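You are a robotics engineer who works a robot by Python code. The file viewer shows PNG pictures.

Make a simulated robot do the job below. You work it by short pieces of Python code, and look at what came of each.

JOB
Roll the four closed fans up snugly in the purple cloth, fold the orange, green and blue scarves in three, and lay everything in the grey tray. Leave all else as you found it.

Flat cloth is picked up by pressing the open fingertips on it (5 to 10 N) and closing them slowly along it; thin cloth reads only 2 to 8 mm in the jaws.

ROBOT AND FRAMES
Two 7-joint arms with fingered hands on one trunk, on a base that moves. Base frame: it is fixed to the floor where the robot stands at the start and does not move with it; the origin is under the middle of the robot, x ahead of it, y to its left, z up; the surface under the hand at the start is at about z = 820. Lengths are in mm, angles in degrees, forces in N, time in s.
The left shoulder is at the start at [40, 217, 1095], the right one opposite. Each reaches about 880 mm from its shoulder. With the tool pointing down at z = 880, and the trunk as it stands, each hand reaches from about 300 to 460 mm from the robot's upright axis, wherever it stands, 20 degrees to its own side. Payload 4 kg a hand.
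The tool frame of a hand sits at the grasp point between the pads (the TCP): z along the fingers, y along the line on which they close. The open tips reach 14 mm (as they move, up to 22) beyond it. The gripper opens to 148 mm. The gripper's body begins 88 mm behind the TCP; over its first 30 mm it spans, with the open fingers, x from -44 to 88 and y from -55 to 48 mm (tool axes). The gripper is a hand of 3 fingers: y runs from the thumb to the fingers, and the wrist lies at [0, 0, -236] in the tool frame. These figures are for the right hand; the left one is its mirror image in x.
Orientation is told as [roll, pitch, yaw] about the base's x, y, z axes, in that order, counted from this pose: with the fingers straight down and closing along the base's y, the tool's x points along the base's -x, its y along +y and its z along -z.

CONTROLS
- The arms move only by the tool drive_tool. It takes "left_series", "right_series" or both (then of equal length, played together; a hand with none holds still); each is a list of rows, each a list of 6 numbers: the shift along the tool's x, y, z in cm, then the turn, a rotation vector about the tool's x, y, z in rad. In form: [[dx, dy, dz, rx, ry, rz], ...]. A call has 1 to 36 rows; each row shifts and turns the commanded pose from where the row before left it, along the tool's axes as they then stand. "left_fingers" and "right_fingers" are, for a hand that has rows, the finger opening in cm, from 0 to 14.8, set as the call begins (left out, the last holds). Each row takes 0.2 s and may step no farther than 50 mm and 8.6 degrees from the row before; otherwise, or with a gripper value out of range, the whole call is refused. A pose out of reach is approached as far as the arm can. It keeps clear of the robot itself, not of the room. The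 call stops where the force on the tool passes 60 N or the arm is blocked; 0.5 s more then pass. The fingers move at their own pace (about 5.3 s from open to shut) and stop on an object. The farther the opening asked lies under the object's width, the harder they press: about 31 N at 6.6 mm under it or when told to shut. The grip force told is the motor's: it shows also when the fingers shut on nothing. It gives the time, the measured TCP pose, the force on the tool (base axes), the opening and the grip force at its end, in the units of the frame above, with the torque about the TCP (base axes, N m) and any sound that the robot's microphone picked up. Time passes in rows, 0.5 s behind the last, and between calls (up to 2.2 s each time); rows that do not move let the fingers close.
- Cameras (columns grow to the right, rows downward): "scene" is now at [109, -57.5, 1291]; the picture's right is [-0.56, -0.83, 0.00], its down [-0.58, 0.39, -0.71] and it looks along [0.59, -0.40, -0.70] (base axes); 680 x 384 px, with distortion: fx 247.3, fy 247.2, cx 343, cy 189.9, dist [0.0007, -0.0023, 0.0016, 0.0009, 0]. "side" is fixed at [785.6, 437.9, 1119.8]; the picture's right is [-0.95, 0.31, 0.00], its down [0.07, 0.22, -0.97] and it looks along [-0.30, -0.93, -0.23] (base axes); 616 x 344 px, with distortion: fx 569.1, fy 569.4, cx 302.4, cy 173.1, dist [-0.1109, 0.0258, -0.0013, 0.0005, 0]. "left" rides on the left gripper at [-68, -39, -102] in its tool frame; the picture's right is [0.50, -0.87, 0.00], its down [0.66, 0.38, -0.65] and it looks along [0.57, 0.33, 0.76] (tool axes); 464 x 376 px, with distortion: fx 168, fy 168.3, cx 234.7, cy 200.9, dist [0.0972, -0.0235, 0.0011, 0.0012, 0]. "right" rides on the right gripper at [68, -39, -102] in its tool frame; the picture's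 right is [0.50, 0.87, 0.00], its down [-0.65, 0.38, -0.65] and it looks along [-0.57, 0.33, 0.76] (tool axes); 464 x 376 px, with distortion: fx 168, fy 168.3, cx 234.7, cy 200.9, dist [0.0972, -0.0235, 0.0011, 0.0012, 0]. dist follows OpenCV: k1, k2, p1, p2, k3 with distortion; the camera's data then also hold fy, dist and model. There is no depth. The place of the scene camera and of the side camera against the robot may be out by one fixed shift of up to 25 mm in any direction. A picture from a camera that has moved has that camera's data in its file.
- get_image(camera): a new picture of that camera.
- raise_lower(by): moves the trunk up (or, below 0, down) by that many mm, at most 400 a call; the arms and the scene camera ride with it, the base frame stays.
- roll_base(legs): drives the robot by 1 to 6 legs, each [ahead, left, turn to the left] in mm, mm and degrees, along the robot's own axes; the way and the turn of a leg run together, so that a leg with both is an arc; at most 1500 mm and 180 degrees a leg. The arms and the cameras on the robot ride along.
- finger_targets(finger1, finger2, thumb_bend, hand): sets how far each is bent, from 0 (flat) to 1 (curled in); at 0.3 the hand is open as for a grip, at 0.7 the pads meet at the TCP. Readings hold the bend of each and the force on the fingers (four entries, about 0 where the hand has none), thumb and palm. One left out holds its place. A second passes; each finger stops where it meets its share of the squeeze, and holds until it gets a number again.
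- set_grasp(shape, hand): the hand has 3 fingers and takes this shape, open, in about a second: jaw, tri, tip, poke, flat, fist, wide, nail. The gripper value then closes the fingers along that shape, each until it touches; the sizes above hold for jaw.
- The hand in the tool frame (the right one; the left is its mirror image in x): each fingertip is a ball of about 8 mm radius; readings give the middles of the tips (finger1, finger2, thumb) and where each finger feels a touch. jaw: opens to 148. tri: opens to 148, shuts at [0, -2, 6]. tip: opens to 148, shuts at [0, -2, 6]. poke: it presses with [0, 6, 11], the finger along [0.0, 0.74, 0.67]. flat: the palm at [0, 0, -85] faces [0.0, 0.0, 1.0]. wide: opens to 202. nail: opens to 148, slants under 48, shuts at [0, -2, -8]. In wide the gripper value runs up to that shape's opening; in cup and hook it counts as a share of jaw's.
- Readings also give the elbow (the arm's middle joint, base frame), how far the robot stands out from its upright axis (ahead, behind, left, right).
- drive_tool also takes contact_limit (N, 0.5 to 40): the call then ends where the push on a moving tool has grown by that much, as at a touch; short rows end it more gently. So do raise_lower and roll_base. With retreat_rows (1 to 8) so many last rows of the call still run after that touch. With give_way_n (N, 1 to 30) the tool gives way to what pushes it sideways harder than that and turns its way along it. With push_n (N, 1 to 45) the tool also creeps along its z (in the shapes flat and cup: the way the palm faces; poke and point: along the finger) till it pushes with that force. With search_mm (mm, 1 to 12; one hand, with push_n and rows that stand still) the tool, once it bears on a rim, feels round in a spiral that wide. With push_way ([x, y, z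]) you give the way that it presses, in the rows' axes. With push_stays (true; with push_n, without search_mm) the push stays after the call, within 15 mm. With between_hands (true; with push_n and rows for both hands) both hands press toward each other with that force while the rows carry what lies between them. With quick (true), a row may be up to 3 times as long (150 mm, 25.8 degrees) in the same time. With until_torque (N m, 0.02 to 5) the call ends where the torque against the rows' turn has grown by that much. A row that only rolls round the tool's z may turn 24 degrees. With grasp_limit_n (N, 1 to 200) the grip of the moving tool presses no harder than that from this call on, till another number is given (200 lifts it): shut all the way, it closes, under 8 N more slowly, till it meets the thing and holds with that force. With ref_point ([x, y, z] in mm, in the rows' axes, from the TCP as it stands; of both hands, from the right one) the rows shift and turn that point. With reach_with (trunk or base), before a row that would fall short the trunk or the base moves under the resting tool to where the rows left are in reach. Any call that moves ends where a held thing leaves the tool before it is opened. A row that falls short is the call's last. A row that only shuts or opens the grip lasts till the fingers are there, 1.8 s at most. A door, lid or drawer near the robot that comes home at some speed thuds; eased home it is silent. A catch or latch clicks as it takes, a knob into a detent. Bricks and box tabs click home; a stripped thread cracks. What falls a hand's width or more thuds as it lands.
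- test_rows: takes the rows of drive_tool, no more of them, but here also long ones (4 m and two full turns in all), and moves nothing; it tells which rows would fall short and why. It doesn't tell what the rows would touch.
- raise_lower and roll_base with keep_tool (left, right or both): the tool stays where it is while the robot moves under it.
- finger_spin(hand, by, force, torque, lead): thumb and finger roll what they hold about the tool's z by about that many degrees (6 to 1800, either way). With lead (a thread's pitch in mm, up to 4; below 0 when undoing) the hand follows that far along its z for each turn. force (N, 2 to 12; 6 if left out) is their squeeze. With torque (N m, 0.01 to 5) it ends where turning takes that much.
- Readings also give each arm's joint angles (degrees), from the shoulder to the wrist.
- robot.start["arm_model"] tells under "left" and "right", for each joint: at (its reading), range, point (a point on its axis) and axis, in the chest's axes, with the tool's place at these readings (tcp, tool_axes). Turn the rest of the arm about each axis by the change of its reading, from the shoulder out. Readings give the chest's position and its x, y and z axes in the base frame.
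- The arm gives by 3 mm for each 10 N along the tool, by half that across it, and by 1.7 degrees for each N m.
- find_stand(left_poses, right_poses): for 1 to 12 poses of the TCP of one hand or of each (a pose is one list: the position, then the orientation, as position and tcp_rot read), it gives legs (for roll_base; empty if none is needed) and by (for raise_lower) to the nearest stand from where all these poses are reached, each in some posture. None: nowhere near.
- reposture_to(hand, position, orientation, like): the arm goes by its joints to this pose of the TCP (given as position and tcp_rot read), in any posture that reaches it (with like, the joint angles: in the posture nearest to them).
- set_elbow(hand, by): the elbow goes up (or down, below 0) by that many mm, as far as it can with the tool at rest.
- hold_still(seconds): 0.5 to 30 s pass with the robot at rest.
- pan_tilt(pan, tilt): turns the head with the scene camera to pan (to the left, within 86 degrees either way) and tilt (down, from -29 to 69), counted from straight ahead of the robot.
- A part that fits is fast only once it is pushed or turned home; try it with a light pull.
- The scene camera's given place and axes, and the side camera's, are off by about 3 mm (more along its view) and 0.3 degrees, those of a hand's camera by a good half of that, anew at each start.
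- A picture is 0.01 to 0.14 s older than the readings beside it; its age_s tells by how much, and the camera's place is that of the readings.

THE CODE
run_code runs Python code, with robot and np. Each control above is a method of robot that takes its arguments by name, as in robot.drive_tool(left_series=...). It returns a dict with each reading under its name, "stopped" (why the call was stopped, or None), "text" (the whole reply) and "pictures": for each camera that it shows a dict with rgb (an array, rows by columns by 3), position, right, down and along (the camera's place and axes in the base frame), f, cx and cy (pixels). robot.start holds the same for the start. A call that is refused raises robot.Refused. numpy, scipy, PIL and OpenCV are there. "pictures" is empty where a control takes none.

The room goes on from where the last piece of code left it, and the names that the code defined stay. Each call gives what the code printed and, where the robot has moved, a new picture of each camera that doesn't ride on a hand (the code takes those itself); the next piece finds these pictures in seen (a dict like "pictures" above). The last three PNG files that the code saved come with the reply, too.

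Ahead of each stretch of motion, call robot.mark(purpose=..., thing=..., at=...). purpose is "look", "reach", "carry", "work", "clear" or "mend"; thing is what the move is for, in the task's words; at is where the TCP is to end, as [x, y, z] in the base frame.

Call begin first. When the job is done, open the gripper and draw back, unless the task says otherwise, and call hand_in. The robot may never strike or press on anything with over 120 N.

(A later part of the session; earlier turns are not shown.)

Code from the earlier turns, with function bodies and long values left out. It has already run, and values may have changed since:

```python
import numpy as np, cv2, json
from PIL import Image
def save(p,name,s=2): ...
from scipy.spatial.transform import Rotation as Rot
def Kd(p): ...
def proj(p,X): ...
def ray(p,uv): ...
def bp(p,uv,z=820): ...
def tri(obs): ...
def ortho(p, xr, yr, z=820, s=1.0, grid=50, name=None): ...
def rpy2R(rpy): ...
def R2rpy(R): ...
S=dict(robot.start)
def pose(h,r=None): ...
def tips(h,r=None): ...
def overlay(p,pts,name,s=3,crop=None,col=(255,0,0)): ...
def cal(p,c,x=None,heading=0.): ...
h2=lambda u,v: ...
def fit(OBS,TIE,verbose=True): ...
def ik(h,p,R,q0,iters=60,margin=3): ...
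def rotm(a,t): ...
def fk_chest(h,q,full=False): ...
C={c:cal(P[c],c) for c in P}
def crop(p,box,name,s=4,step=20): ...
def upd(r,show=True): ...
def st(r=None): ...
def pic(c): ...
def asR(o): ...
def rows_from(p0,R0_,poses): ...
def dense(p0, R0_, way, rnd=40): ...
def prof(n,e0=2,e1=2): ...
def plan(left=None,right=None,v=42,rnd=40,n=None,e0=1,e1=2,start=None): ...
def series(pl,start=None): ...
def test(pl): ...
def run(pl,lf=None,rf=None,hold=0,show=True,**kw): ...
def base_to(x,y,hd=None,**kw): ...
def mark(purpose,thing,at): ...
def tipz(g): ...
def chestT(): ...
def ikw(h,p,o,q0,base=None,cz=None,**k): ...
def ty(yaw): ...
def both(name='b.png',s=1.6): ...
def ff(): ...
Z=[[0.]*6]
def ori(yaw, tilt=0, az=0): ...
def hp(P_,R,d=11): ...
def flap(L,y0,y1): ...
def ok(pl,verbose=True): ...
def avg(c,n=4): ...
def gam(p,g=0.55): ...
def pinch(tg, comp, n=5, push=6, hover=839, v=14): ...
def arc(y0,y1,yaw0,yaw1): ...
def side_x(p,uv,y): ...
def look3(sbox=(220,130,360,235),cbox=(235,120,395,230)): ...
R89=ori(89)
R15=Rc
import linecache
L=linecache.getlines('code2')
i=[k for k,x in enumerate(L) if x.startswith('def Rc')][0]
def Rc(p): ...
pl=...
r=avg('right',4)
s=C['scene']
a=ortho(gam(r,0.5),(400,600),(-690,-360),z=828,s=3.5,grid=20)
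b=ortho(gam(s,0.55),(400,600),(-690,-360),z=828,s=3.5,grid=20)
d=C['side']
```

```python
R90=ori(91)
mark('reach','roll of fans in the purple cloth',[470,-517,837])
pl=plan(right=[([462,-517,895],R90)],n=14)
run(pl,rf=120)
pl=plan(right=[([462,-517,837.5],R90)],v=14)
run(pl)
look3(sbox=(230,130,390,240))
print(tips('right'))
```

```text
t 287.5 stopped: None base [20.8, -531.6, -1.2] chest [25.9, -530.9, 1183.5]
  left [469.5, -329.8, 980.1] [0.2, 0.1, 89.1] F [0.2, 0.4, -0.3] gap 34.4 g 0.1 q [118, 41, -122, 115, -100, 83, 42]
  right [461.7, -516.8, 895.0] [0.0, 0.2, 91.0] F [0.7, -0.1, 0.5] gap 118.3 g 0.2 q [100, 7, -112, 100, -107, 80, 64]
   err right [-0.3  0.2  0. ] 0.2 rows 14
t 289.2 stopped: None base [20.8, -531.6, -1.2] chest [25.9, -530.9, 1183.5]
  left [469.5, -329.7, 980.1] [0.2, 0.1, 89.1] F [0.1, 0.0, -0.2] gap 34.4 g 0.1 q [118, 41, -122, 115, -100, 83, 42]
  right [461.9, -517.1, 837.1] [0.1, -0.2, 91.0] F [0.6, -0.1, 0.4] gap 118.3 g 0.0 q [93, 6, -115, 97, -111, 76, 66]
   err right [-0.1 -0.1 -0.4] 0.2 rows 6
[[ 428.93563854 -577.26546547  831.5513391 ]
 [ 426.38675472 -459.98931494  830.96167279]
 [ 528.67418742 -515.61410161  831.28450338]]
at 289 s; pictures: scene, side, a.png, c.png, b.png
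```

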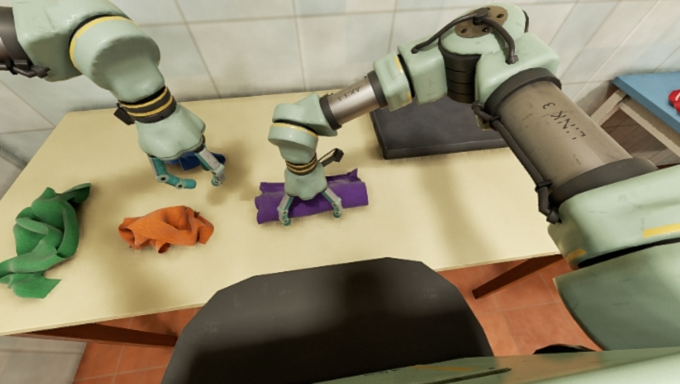

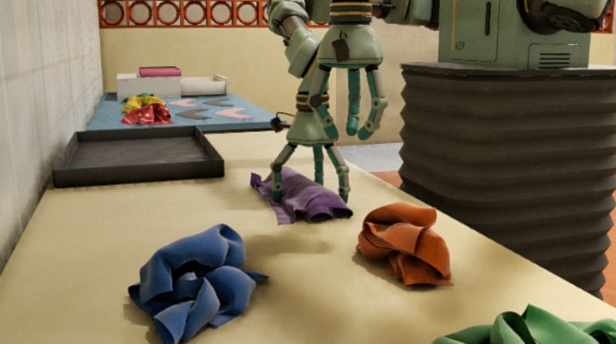

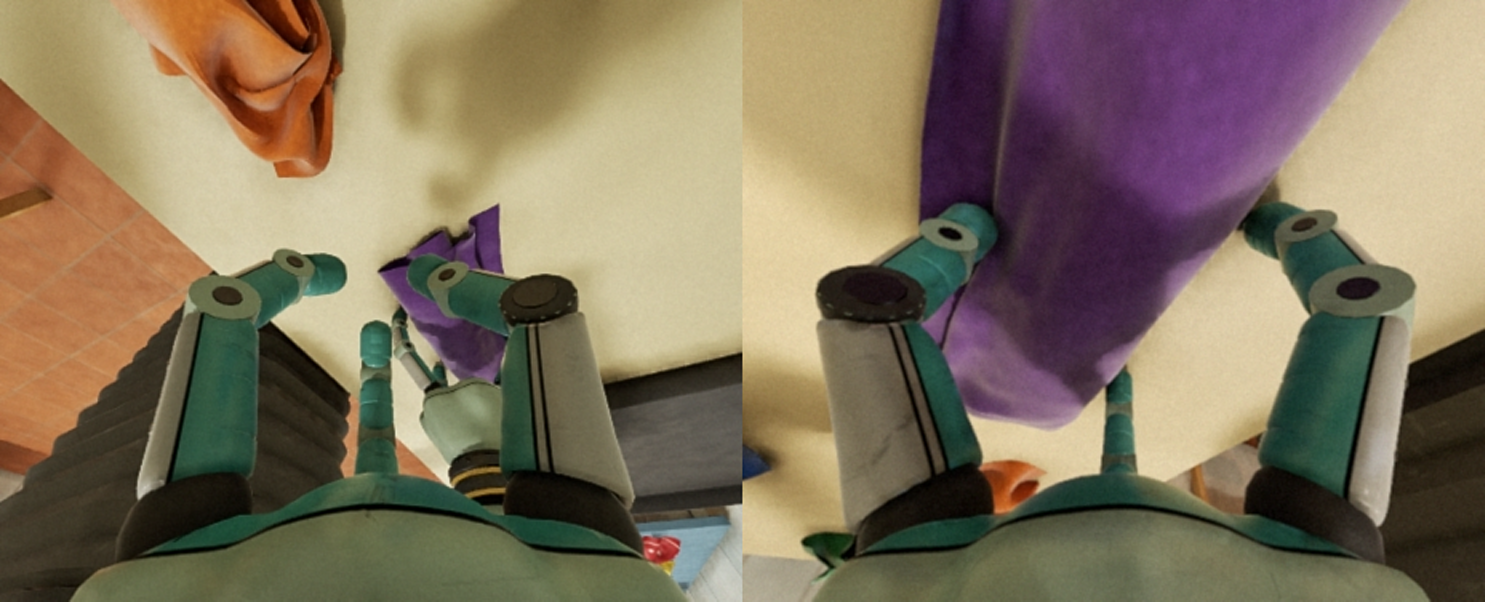

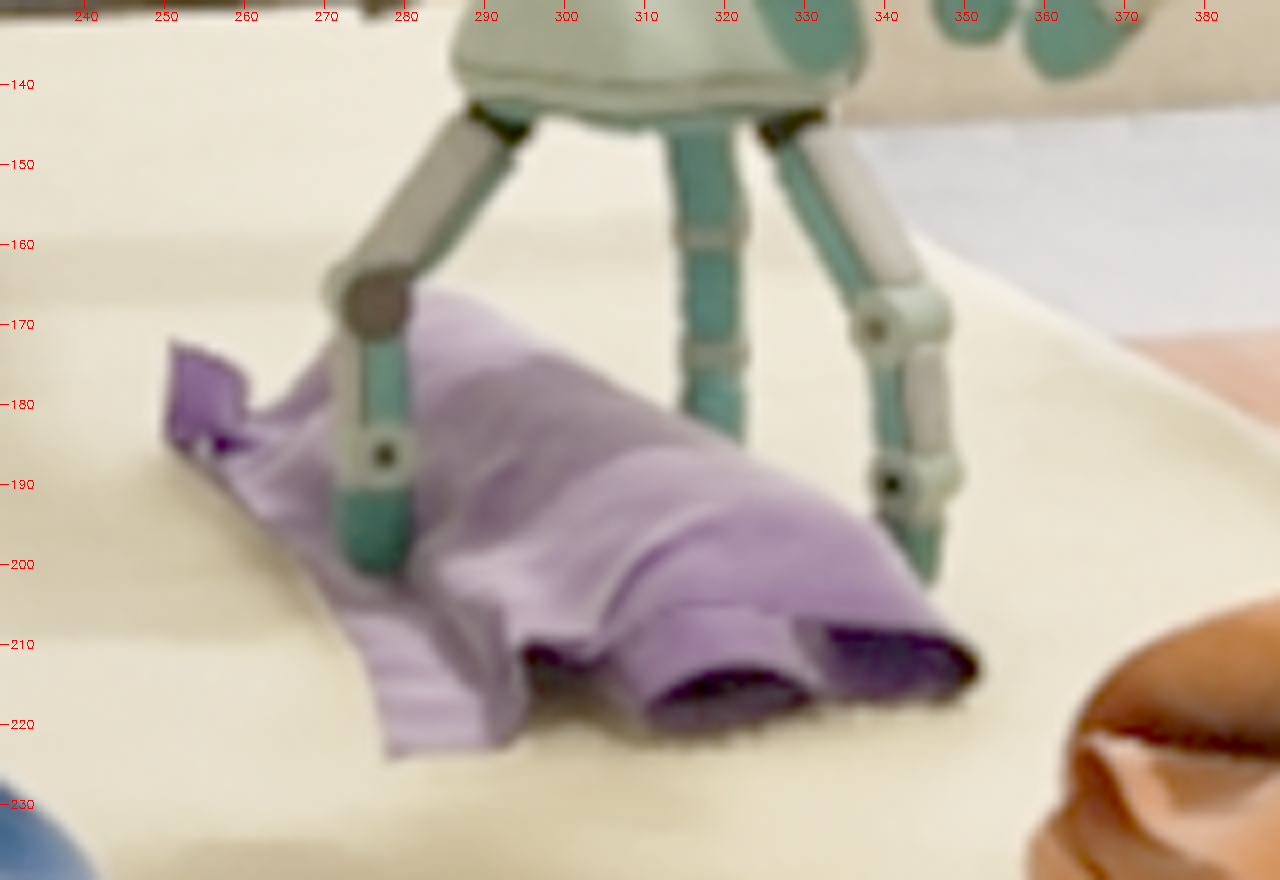

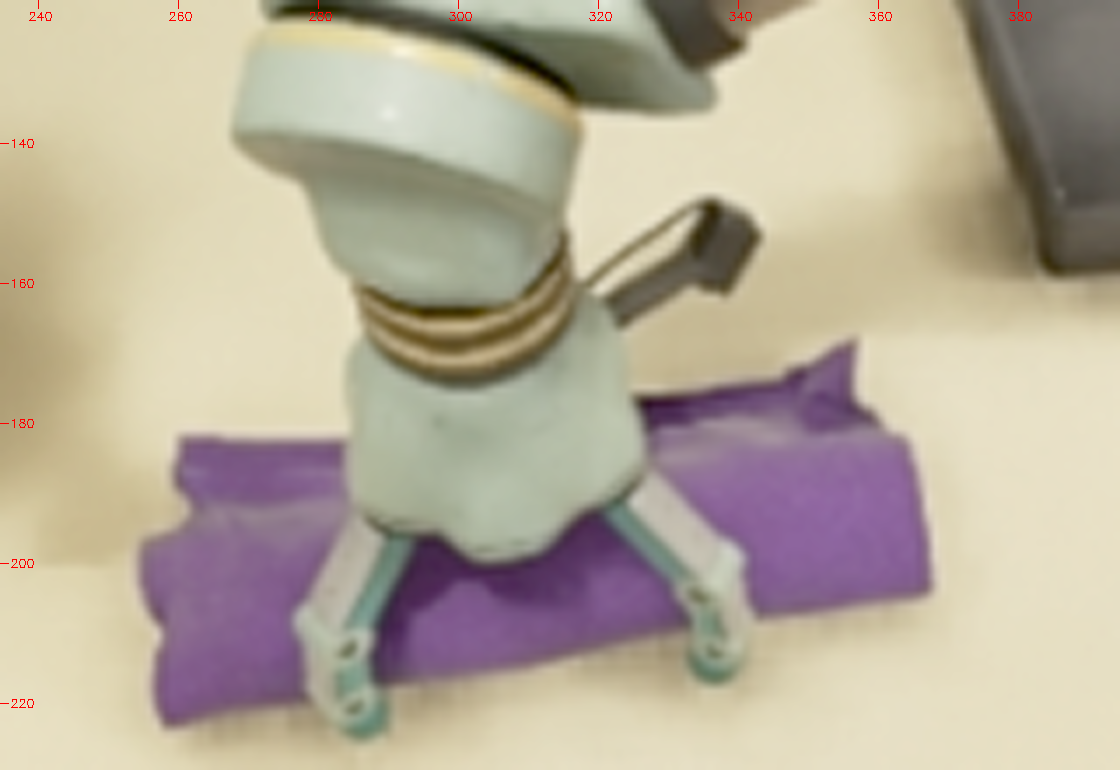

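```python
pl=plan(right=[([473,-517,837.5],R90)],n=5,e0=0,e1=0)
run(pl,rf=84,hold=2,grasp_limit_n=12)
print(tips('right'),S['right_finger forces'],S['right_bend'],S.get('right_touch'))
print(S['text'][-900:])
look3(sbox=(230,130,390,240))
```

```text
t 291.2 stopped: None base [20.8, -531.6, -1.2] chest [26.0, -531.0, 1183.5]
  left [469.5, -329.8, 980.1] [0.2, 0.1, 89.1] F [0.2, 0.1, -0.1] gap 34.4 g 0.0 q [118, 41, -122, 115, -100, 83, 42]
  right [472.9, -516.6, 837.1] [0.1, -0.2, 91.0] F [0.5, -0.7, 0.0] gap 70.9 g 0.9 q [93, 6, -115, 95, -110, 76, 64]
   err right [-0.1  0.4 -0.4] 0.2 rows 7
[[ 451.81846495 -547.14948569  830.43233145]
 [ 451.57018096 -487.04642239  831.0407203 ]
 [ 523.48101385 -515.6951515   830.81173414]] [0.1, 0.1, 0.1, 0.1, 0.0, 0.0] [0.54, 0.55, 0.48] [[59.1, 31.4, 9.4], None, [-3.3, -21.7, 15.7]]
9]
left_elbow: [334.0, -99.0, 1305.0]
right_position: [472.9, -516.6, 837.1]
right_tcp_rot: [0.1, -0.2, 91.0]
right_ft_force: [0.5, -0.7, 0.0]
right_mean force: [0.51, -0.61, -0.1]
right_wrist_torque: [0.07, 0.09, -0.02]
right_finger_gap: 70.9
right_gripper_force: 0.9
right_shape: jaw
right_bend: [0.54, 0.55, 0.48]
right_finger forces: [0.1, 0.1, 0.1, 0.1, 0.0, 0.0]
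right_fingertips: [[30.2, 21.6, 6.6], [-29.9, 20.8, 6.2], [0.0, -50.6, 6.2]]
right_joint angles: [93.2, 6.1, -115.1, 94.6, -110.3, 76.5, 63.9]
right_elbow: [422.0, -768.0, 1192.0]
right joints allow a turn about the tool's z of: [140.0, -230.0]
trunk travel left (down, up): [-354.0, 152.0]
robot x, y, heading: [20.8, -531.6, -1.2]
stands out: [530.0, 280.0, 520.0, 290.0]
chest position: [26.0, -531.0, 1183.5]
chest axes: [[0.9998, -0.0194, -0.0048], [0.0194, 0.9998, -0.0011], [0.0048, 0.001, 1.0]]
head pan, tilt: [-8.0, 54.9]
at 291 s; pictures: scene, side, a.png, c.png, b.png
```

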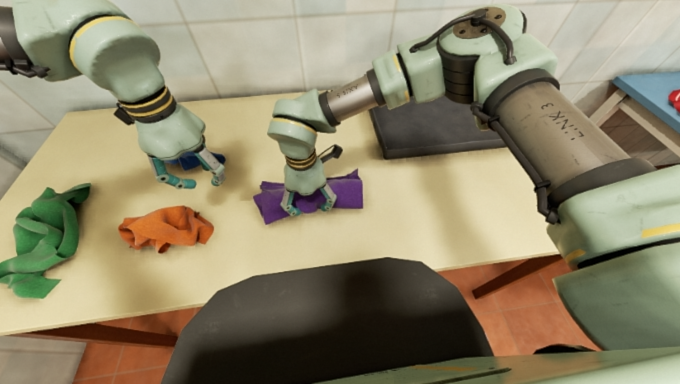

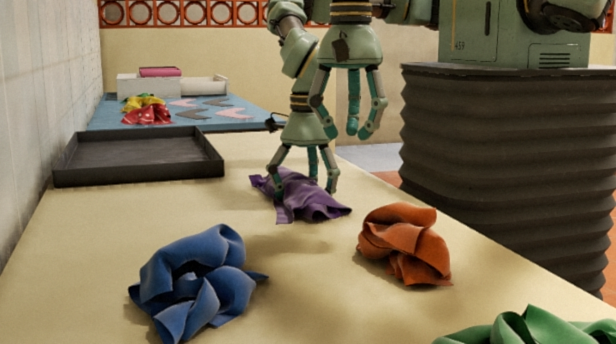

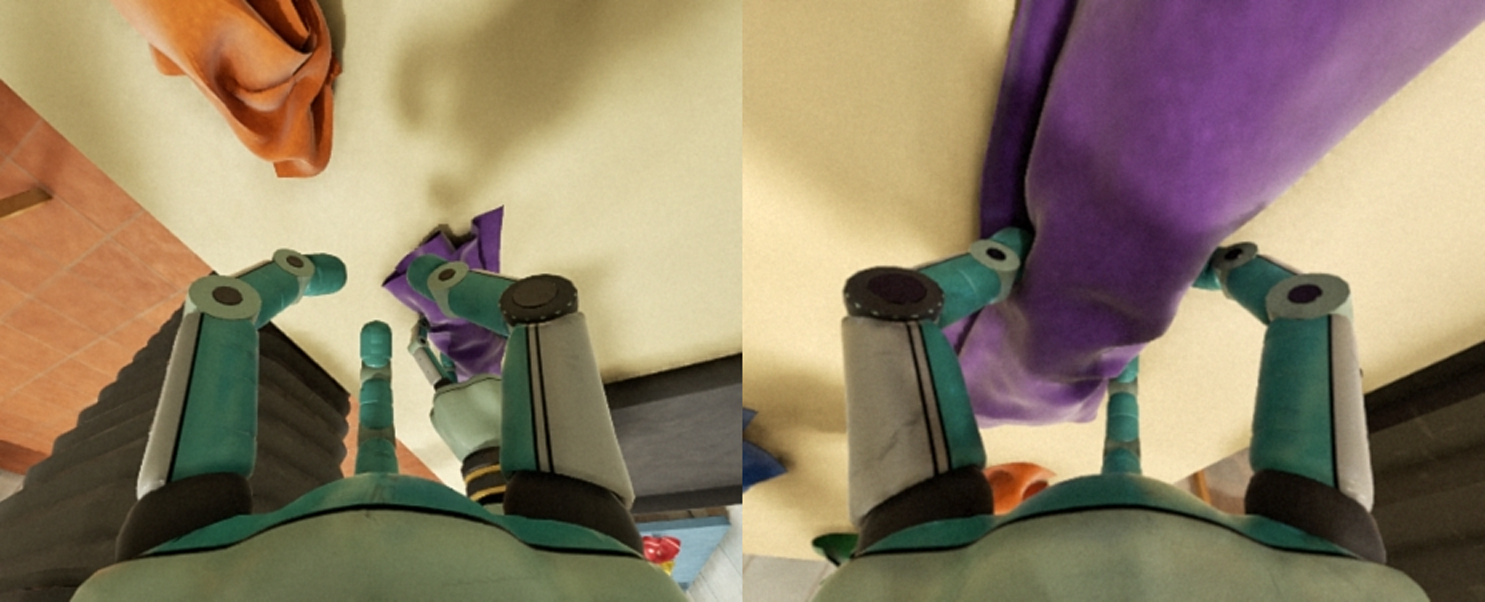

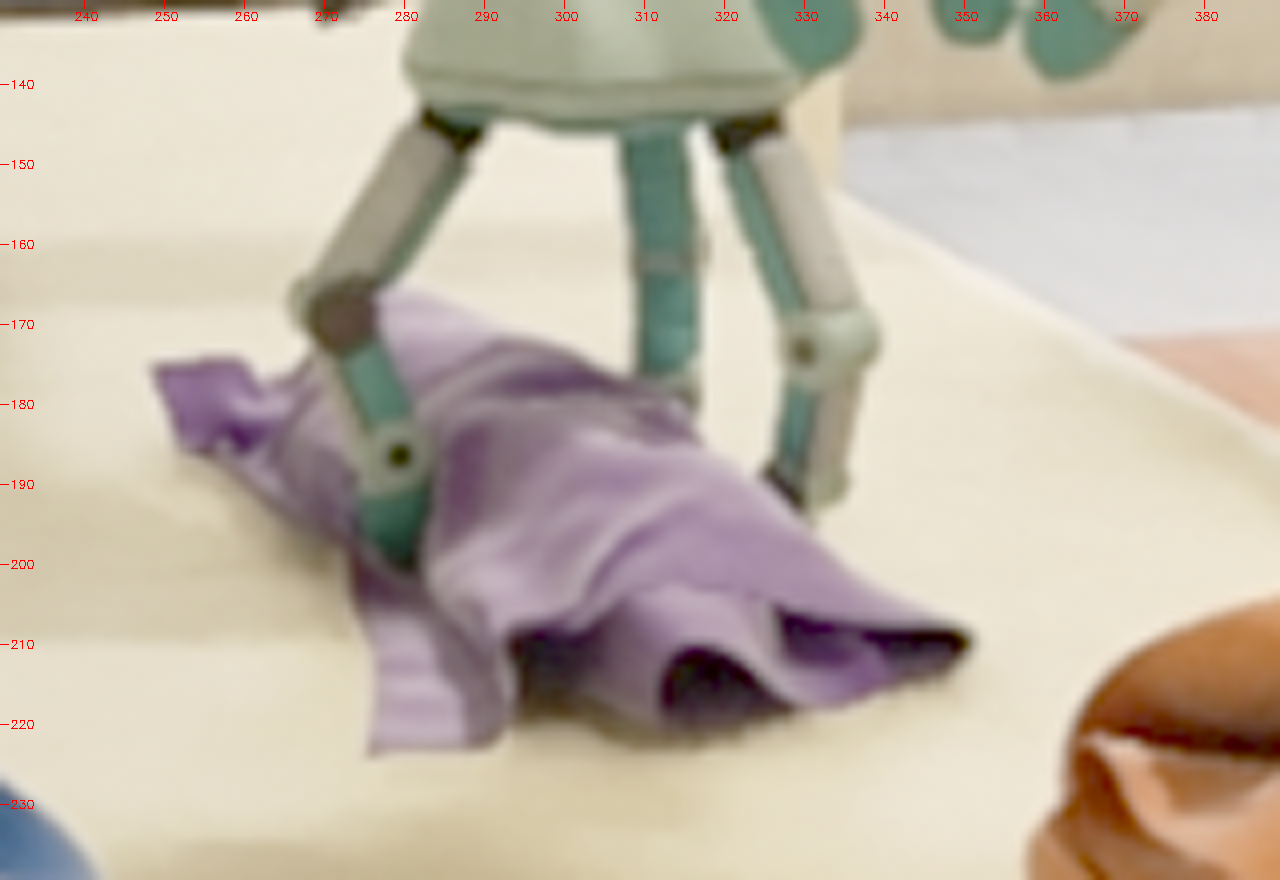

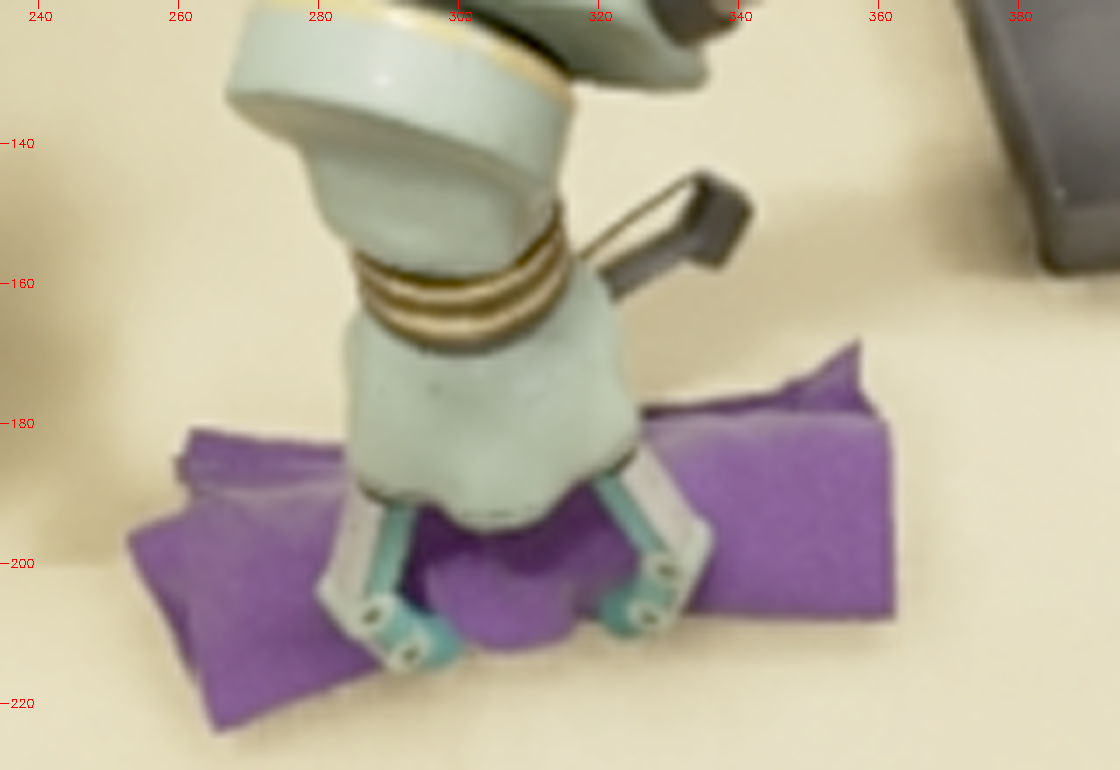

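```python
pl=plan(right=[([476,-517,837.5],R90)],n=3,e0=0,e1=0)
run(pl,rf=62,hold=3,grasp_limit_n=12)
print(tips('right'),S['right_finger forces'],S['right_bend'],S.get('right_touch'),S['right_fingertips'])
look3(sbox=(230,130,390,240))
```

```text
t 292.8 stopped: None base [20.8, -531.6, -1.2] chest [26.0, -530.9, 1183.5]
  left [469.5, -329.8, 980.1] [0.2, 0.1, 89.1] F [0.3, 0.1, -0.3] gap 34.4 g 0.0 q [118, 41, -122, 115, -100, 83, 42]
  right [475.9, -517.2, 837.4] [0.3, 0.4, 91.0] F [0.8, -0.1, 0.2] gap 66.6 g 12.0 q [93, 6, -115, 94, -110, 77, 63]
   err right [-0.1 -0.2 -0.1] 0.5 rows 6
[[ 455.87384466 -539.97960714  833.6633436 ]
 [ 454.99797057 -495.59060716  833.15390684]
 [ 524.75425252 -515.99087578  831.14140356]] [0.3, 0.4, 0.0, 0.0, 0.3, 0.0] [0.59, 0.59, 0.48] [[22.0, 13.1, 3.8], [-21.6, 13.2, 4.2], [-0.3, -42.2, 5.9]] [[22.4, 20.4, 4.0], [-22.0, 20.5, 4.2], [-0.4, -48.9, 6.0]]
at 293 s; pictures: scene, side, a.png, c.png, b.png
```

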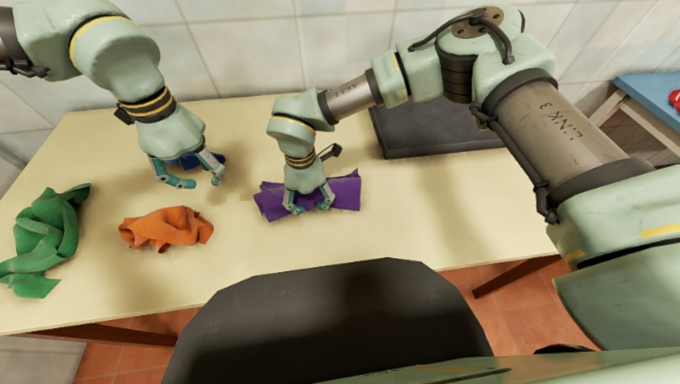

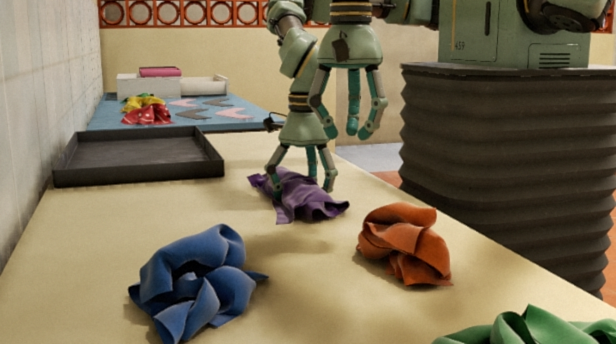

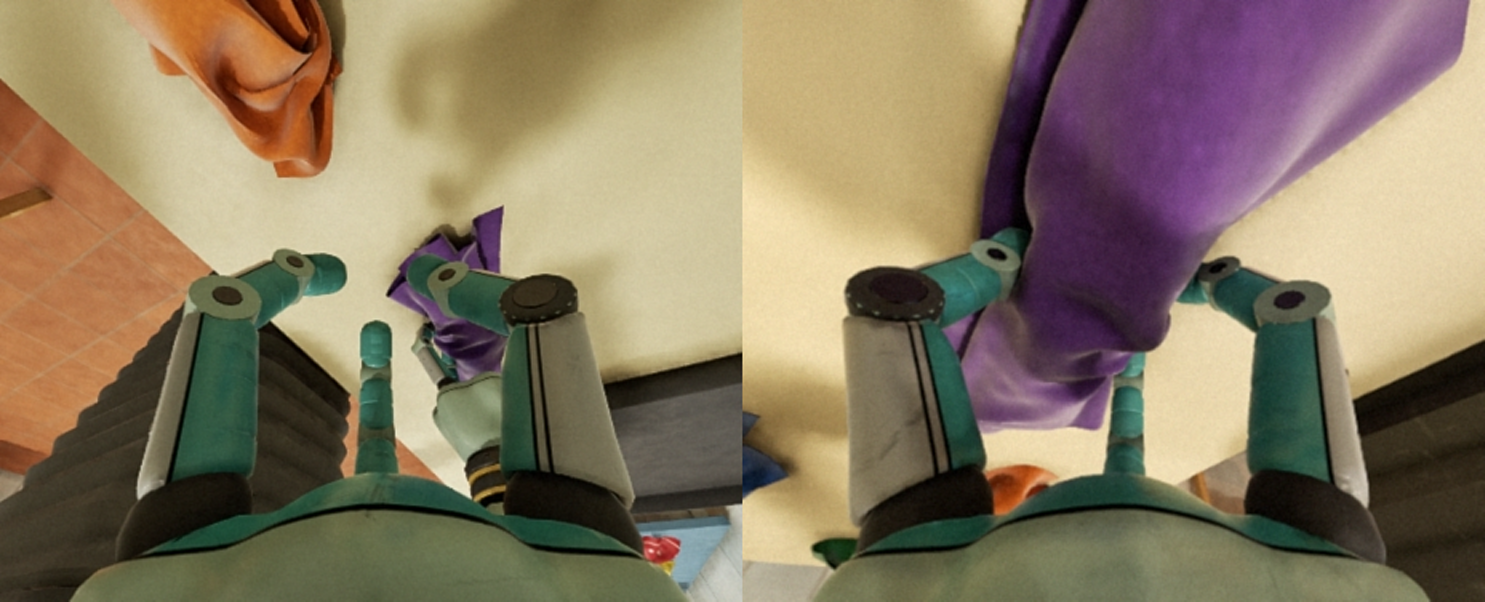

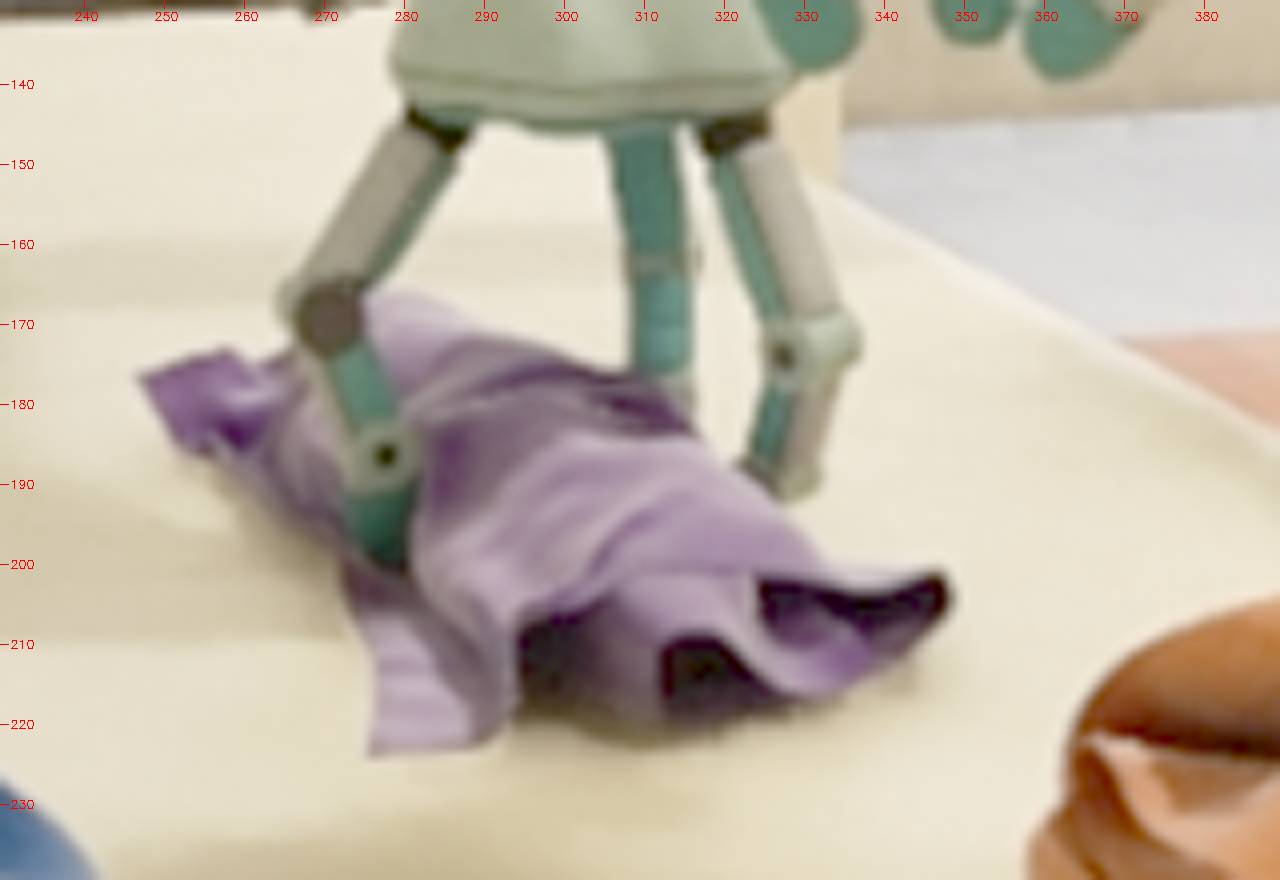

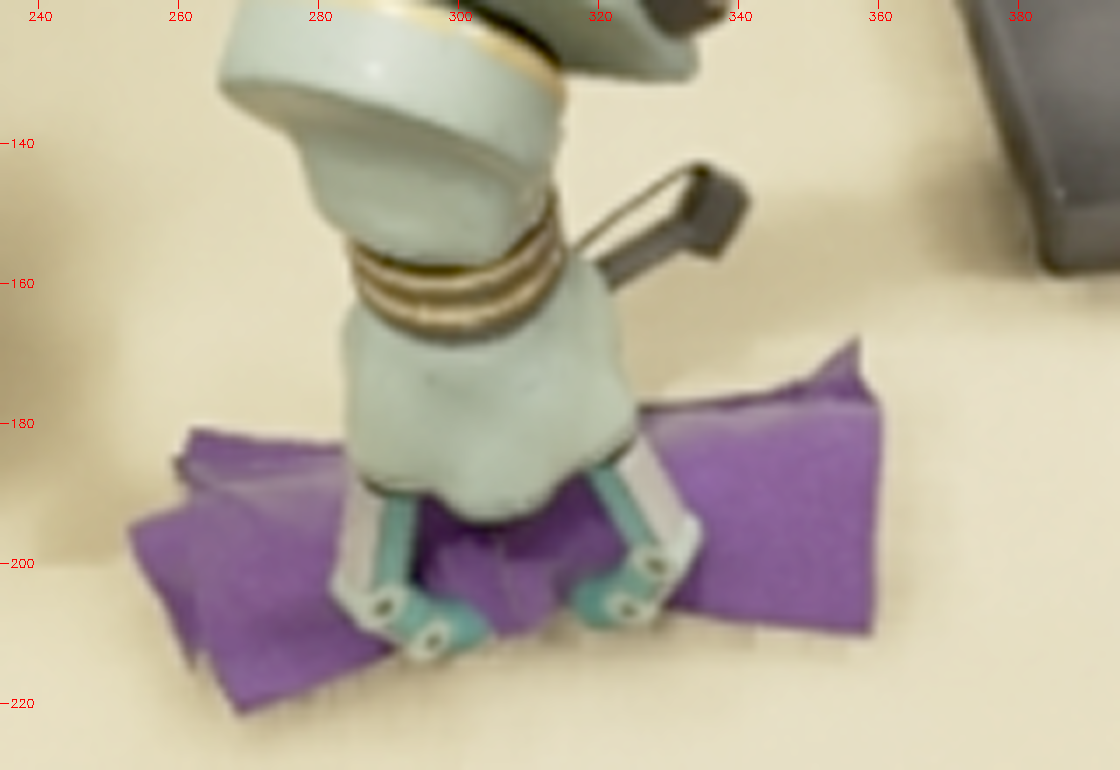

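```python
f0=np.array(S['right_mean force'])
mark('carry','roll of fans in the purple cloth',[476,-517,880])
pl=plan(right=[([476,-517,868],R90)],v=9)
run(pl,hold=3)
print(f0,S['right_mean force'],S['right_finger forces'],S['right_bend'],S['right_fingertips'],S['right_wrist_torque'])
look3(sbox=(230,110,390,240))
```

```text
t 294.5 stopped: None base [20.8, -531.6, -1.2] chest [26.1, -530.9, 1183.5]
  left [469.6, -329.7, 980.1] [0.2, 0.1, 89.1] F [-0.1, 0.1, -0.2] gap 34.4 g 0.0 q [118, 41, -122, 115, -100, 83, 42]
  right [475.9, -517.5, 868.2] [-0.2, 0.0, 91.0] F [0.8, -0.6, -1.7] gap 66.4 g 11.1 q [97, 7, -114, 96, -108, 79, 63]
   err right [-0.1 -0.5  0.2] 0.2 rows 8
[ 0.62 -0.02  0.09] [0.76, -0.57, -1.73] [0.3, 0.3, 0.1, 0.1, 0.2, 0.0] [0.59, 0.59, 0.48] [[22.4, 20.4, 4.0], [-22.4, 20.0, 2.7], [-0.4, -48.9, 6.0]] [0.12, 0.13, -0.05]
at 295 s; pictures: scene, side, a.png, c.png, b.png
```

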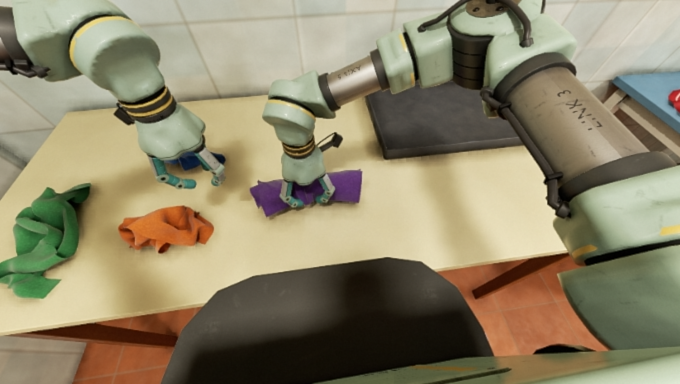

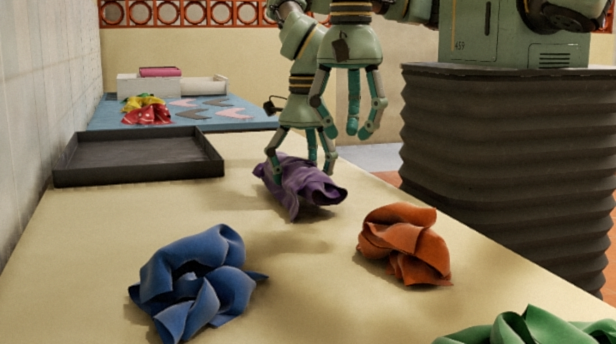

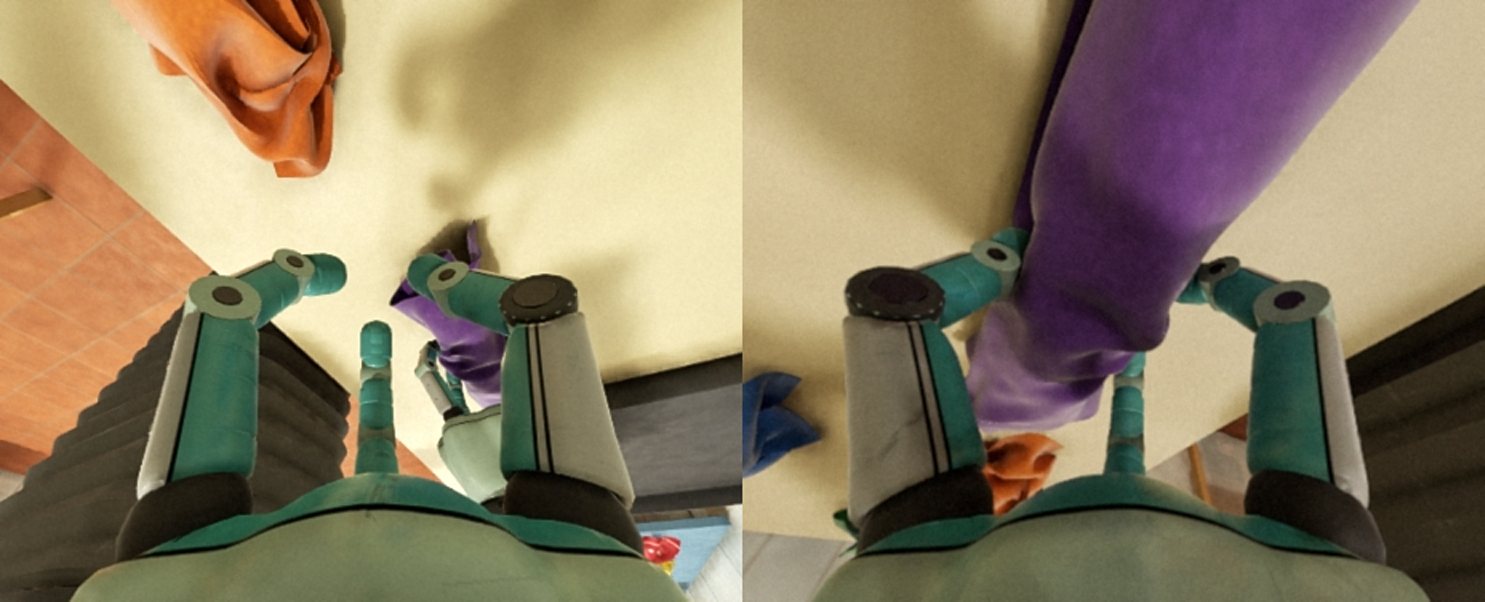

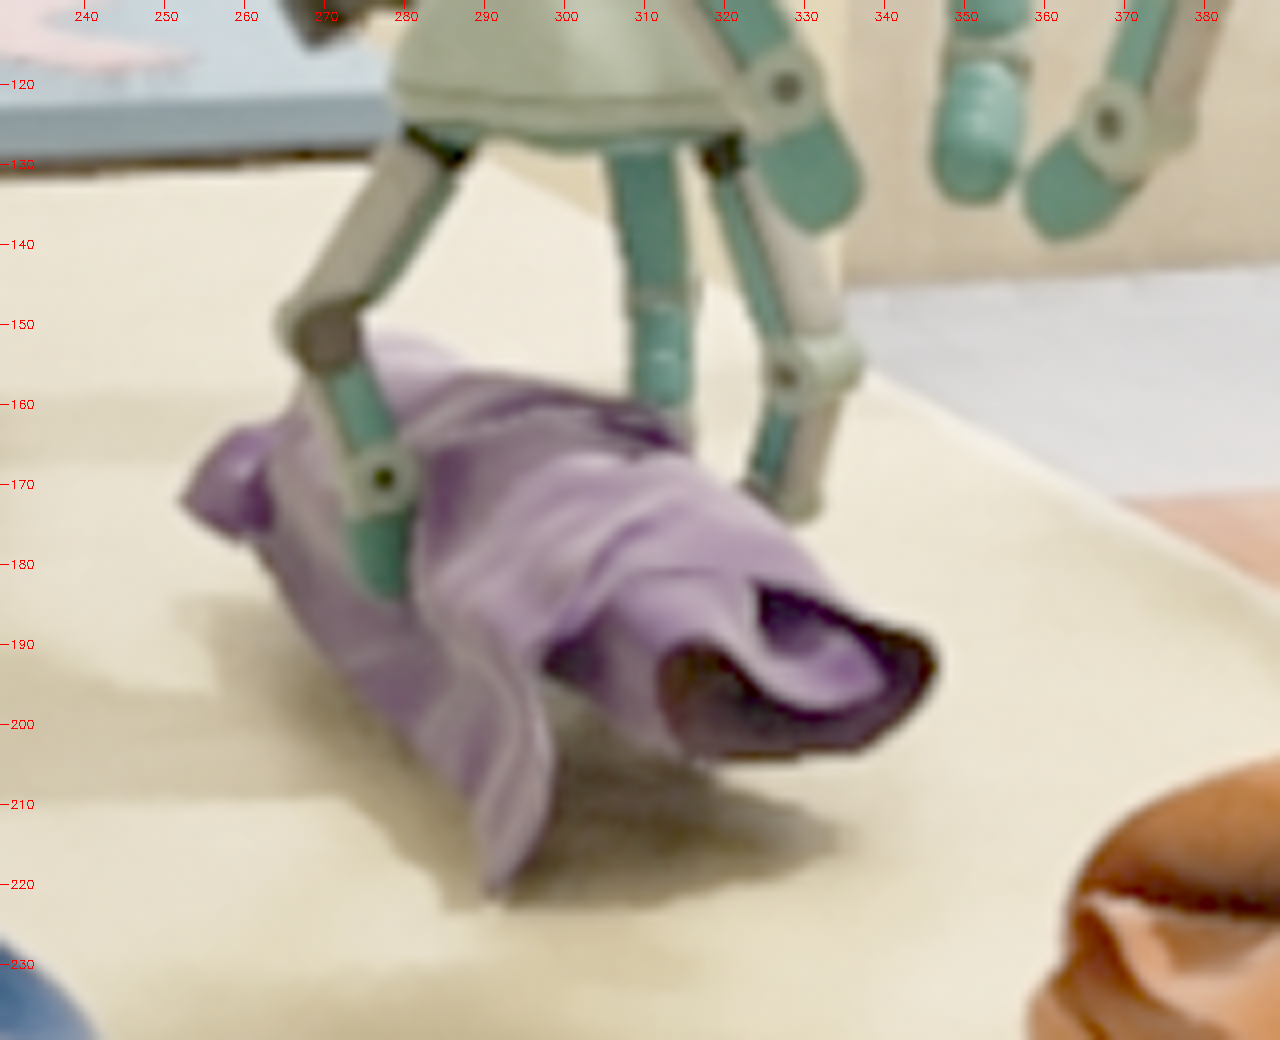

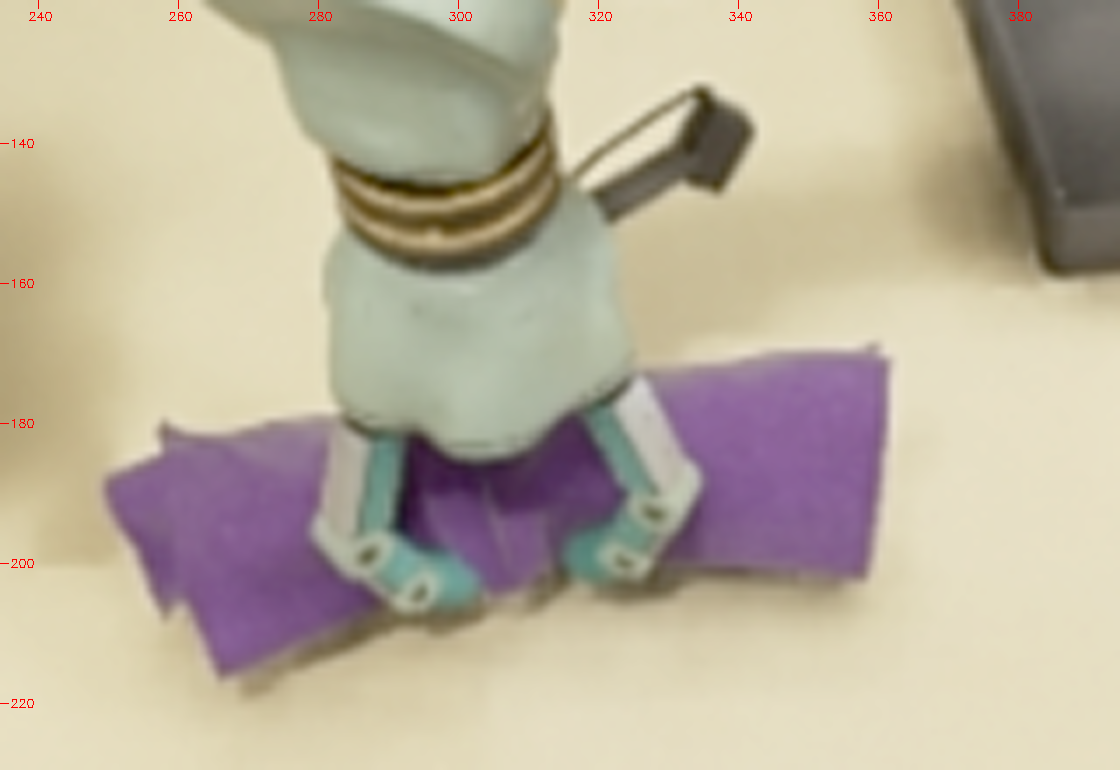

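```python
s=C['scene']
cp,cR=chestT(); print(cp)
px=[(163,380),(175,340),(195,308),(218,291),(254,275),(320,265),(387,257),(420,261),(455,283),(480,320),(492,352)]
X,Y,H=S['robot x, y, heading']
Rb_=Rot.from_euler('z',H,degrees=True).as_matrix()[:2,:2]
col=np.array([Rb_.T@(bp(s,uv,cp[2]-150)[:2]-[X,Y]) for uv in px]);print(col.round())
def edge_x(y): return np.interp(y,[-1300,-600,0,265],[262,272,286,292])
def colclear(b):
    R_=Rot.from_euler('z',b[2],degrees=True).as_matrix()[:2,:2]
    w=np.vstack([col,col*[1,-1]])@R_.T+b[:2]
    return (edge_x(w[:,1])-w[:,0]).min()
print(colclear(np.array([X,Y,H])))
q0=S['right_joint angles']
for b in [(0,-660,25),(10,-700,30),(0,-720,35),(0,-750,40),(15,-640,20)]:
    for yaw in (179,):
      for tl in (0,5):
        print(b,round(colclear(np.array(b,float))),yaw,tl,ikw('right',[745,-830,843],ori(yaw,tl,0),q0,base=b,cz=1150))
```

```text
[  26.1 -530.9 1183.5]
[[ 131.  173.]
 [ 165.  169.]
 [ 196.  154.]
 [ 211.  130.]
 [ 224.   88.]
 [ 225.    4.]
 [ 223.  -83.]
 [ 212. -124.]
 [ 180. -158.]
 [ 137. -170.]
 [ 107. -169.]]
27.508667379915806
(0, -660, 25) 25 179 0 (array([  94.3989649 ,   39.01687759, -127.41003003,   42.4196946 ,
        -84.83124569,   83.58842205,  -91.05082577]), np.float64(3.129849687236631e-05))
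(0, -660, 25) 25 179 5 (array([  97.5500327 ,   43.10113316, -128.48081121,   53.90717242,
        -87.77973204,   74.55667167,  -80.06704711]), np.float64(5.139870881223929e-05))
(10, -700, 30) 13 179 0 (array([  98.64012022,   45.83413502, -129.60121452,   55.65183262,
        -87.01718464,   79.4005814 ,  -79.17657548]), np.float64(3.769419225737455e-05))
(10, -700, 30) 13 179 5 (array([ 101.45685266,   48.66778151, -131.35001359,   64.46814224,
        -90.6037631 ,   71.89669644,  -69.52926065]), np.float64(0.00016159697208311763))
(0, -720, 35) 22 179 0 (array([ 100.19731304,   50.51161946, -131.49198526,   57.35440768,
        -86.91501905,   78.67062089,  -77.26056921]), np.float64(2.1944827884789825e-05))
(0, -720, 35) 22 179 5 (array([ 103.25628431,   53.19061389, -133.49673735,   65.90564925,
        -90.83608837,   71.45136329,  -67.69861215]), np.float64(0.00012861746689884948))
(0, -750, 40) 21 179 0 (array([ 103.00578826,   55.44964879, -133.76455899,   62.40486588,
        -88.12411799,   77.28233536,  -71.99482919]), np.float64(0.0007082603483318146))
(0, -750, 40) 21 179 5 (array([ 106.20608777,   57.72531625, -136.12974476,   70.196593  ,
        -92.53786423,   70.76684478,  -62.75569922]), np.float64(8.253299746652179e-05))
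(15, -640, 20) 13 179 0 (array([  93.77701135,   34.80686939, -126.26510087,   41.67783141,
        -85.42781757,   84.10782428,  -92.45779389]), np.float64(3.612519045286524e-05))
(15, -640, 20) 13 179 5 (array([  96.71633078,   39.03984212, -127.0559368 ,   53.36391463,
        -88.1879201 ,   74.9708604 ,  -81.41675327]), np.float64(6.965927899917593e-05))
at 295 s; pictures: none, as the robot has not moved
```

```python
mark('carry','roll of fans in the purple cloth',[745,-850,925])
run(plan(right=[([480,-530,930],ori(93))],v=20),show=False)
base_to(0,-680,28)
print(colclear(np.array(S['robot x, y, heading'])))
Rt=ori(179,3,0)
pl=plan(right=[([600,-720,930],ori(155,1,0)),([747,-850,918],Rt)],v=36,rnd=80,e0=2,e1=3)
if ok(pl):
    run(pl,hold=2)
    both('a.png')
    crop(gam(avg('side',3),0.45),(40,90,250,200),'c.png',s=6,step=10)
```

```text
t 302.7 stopped: None base [-1.4, -679.7, 27.9] chest [4.8, -675.3, 1183.5]
  left [295.9, -284.6, 980.0] [0.2, 0.1, 118.0] F [0.2, 0.2, 0.2] gap 34.4 g 0.0 q [118, 41, -122, 115, -100, 83, 42]
  right [401.8, -454.9, 930.0] [0.0, 0.1, 121.7] F [0.7, 0.2, -1.7] gap 66.4 g 12.4 q [103, 9, -111, 98, -103, 83, 56]
24.755664866600682
t 307.5 stopped: None base [-1.4, -679.6, 27.9] chest [5.6, -677.2, 1183.3]
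  left [296.5, -286.2, 980.5] [0.2, 0.0, 118.0] F [-0.1, 0.4, -0.1] gap 34.4 g 0.0 q [118, 41, -122, 115, -100, 83, 42]
  right [747.3, -850.4, 917.7] [0.0, 3.1, 179.0] F [0.3, 0.1, -1.4] gap 65.9 g 12.6 q [103, 49, -125, 58, -95, 84, -82]
   err right [ 0.3 -0.4 -0.3] 0.1 rows 19
at 307 s; pictures: scene, side, a.png, c.png
```

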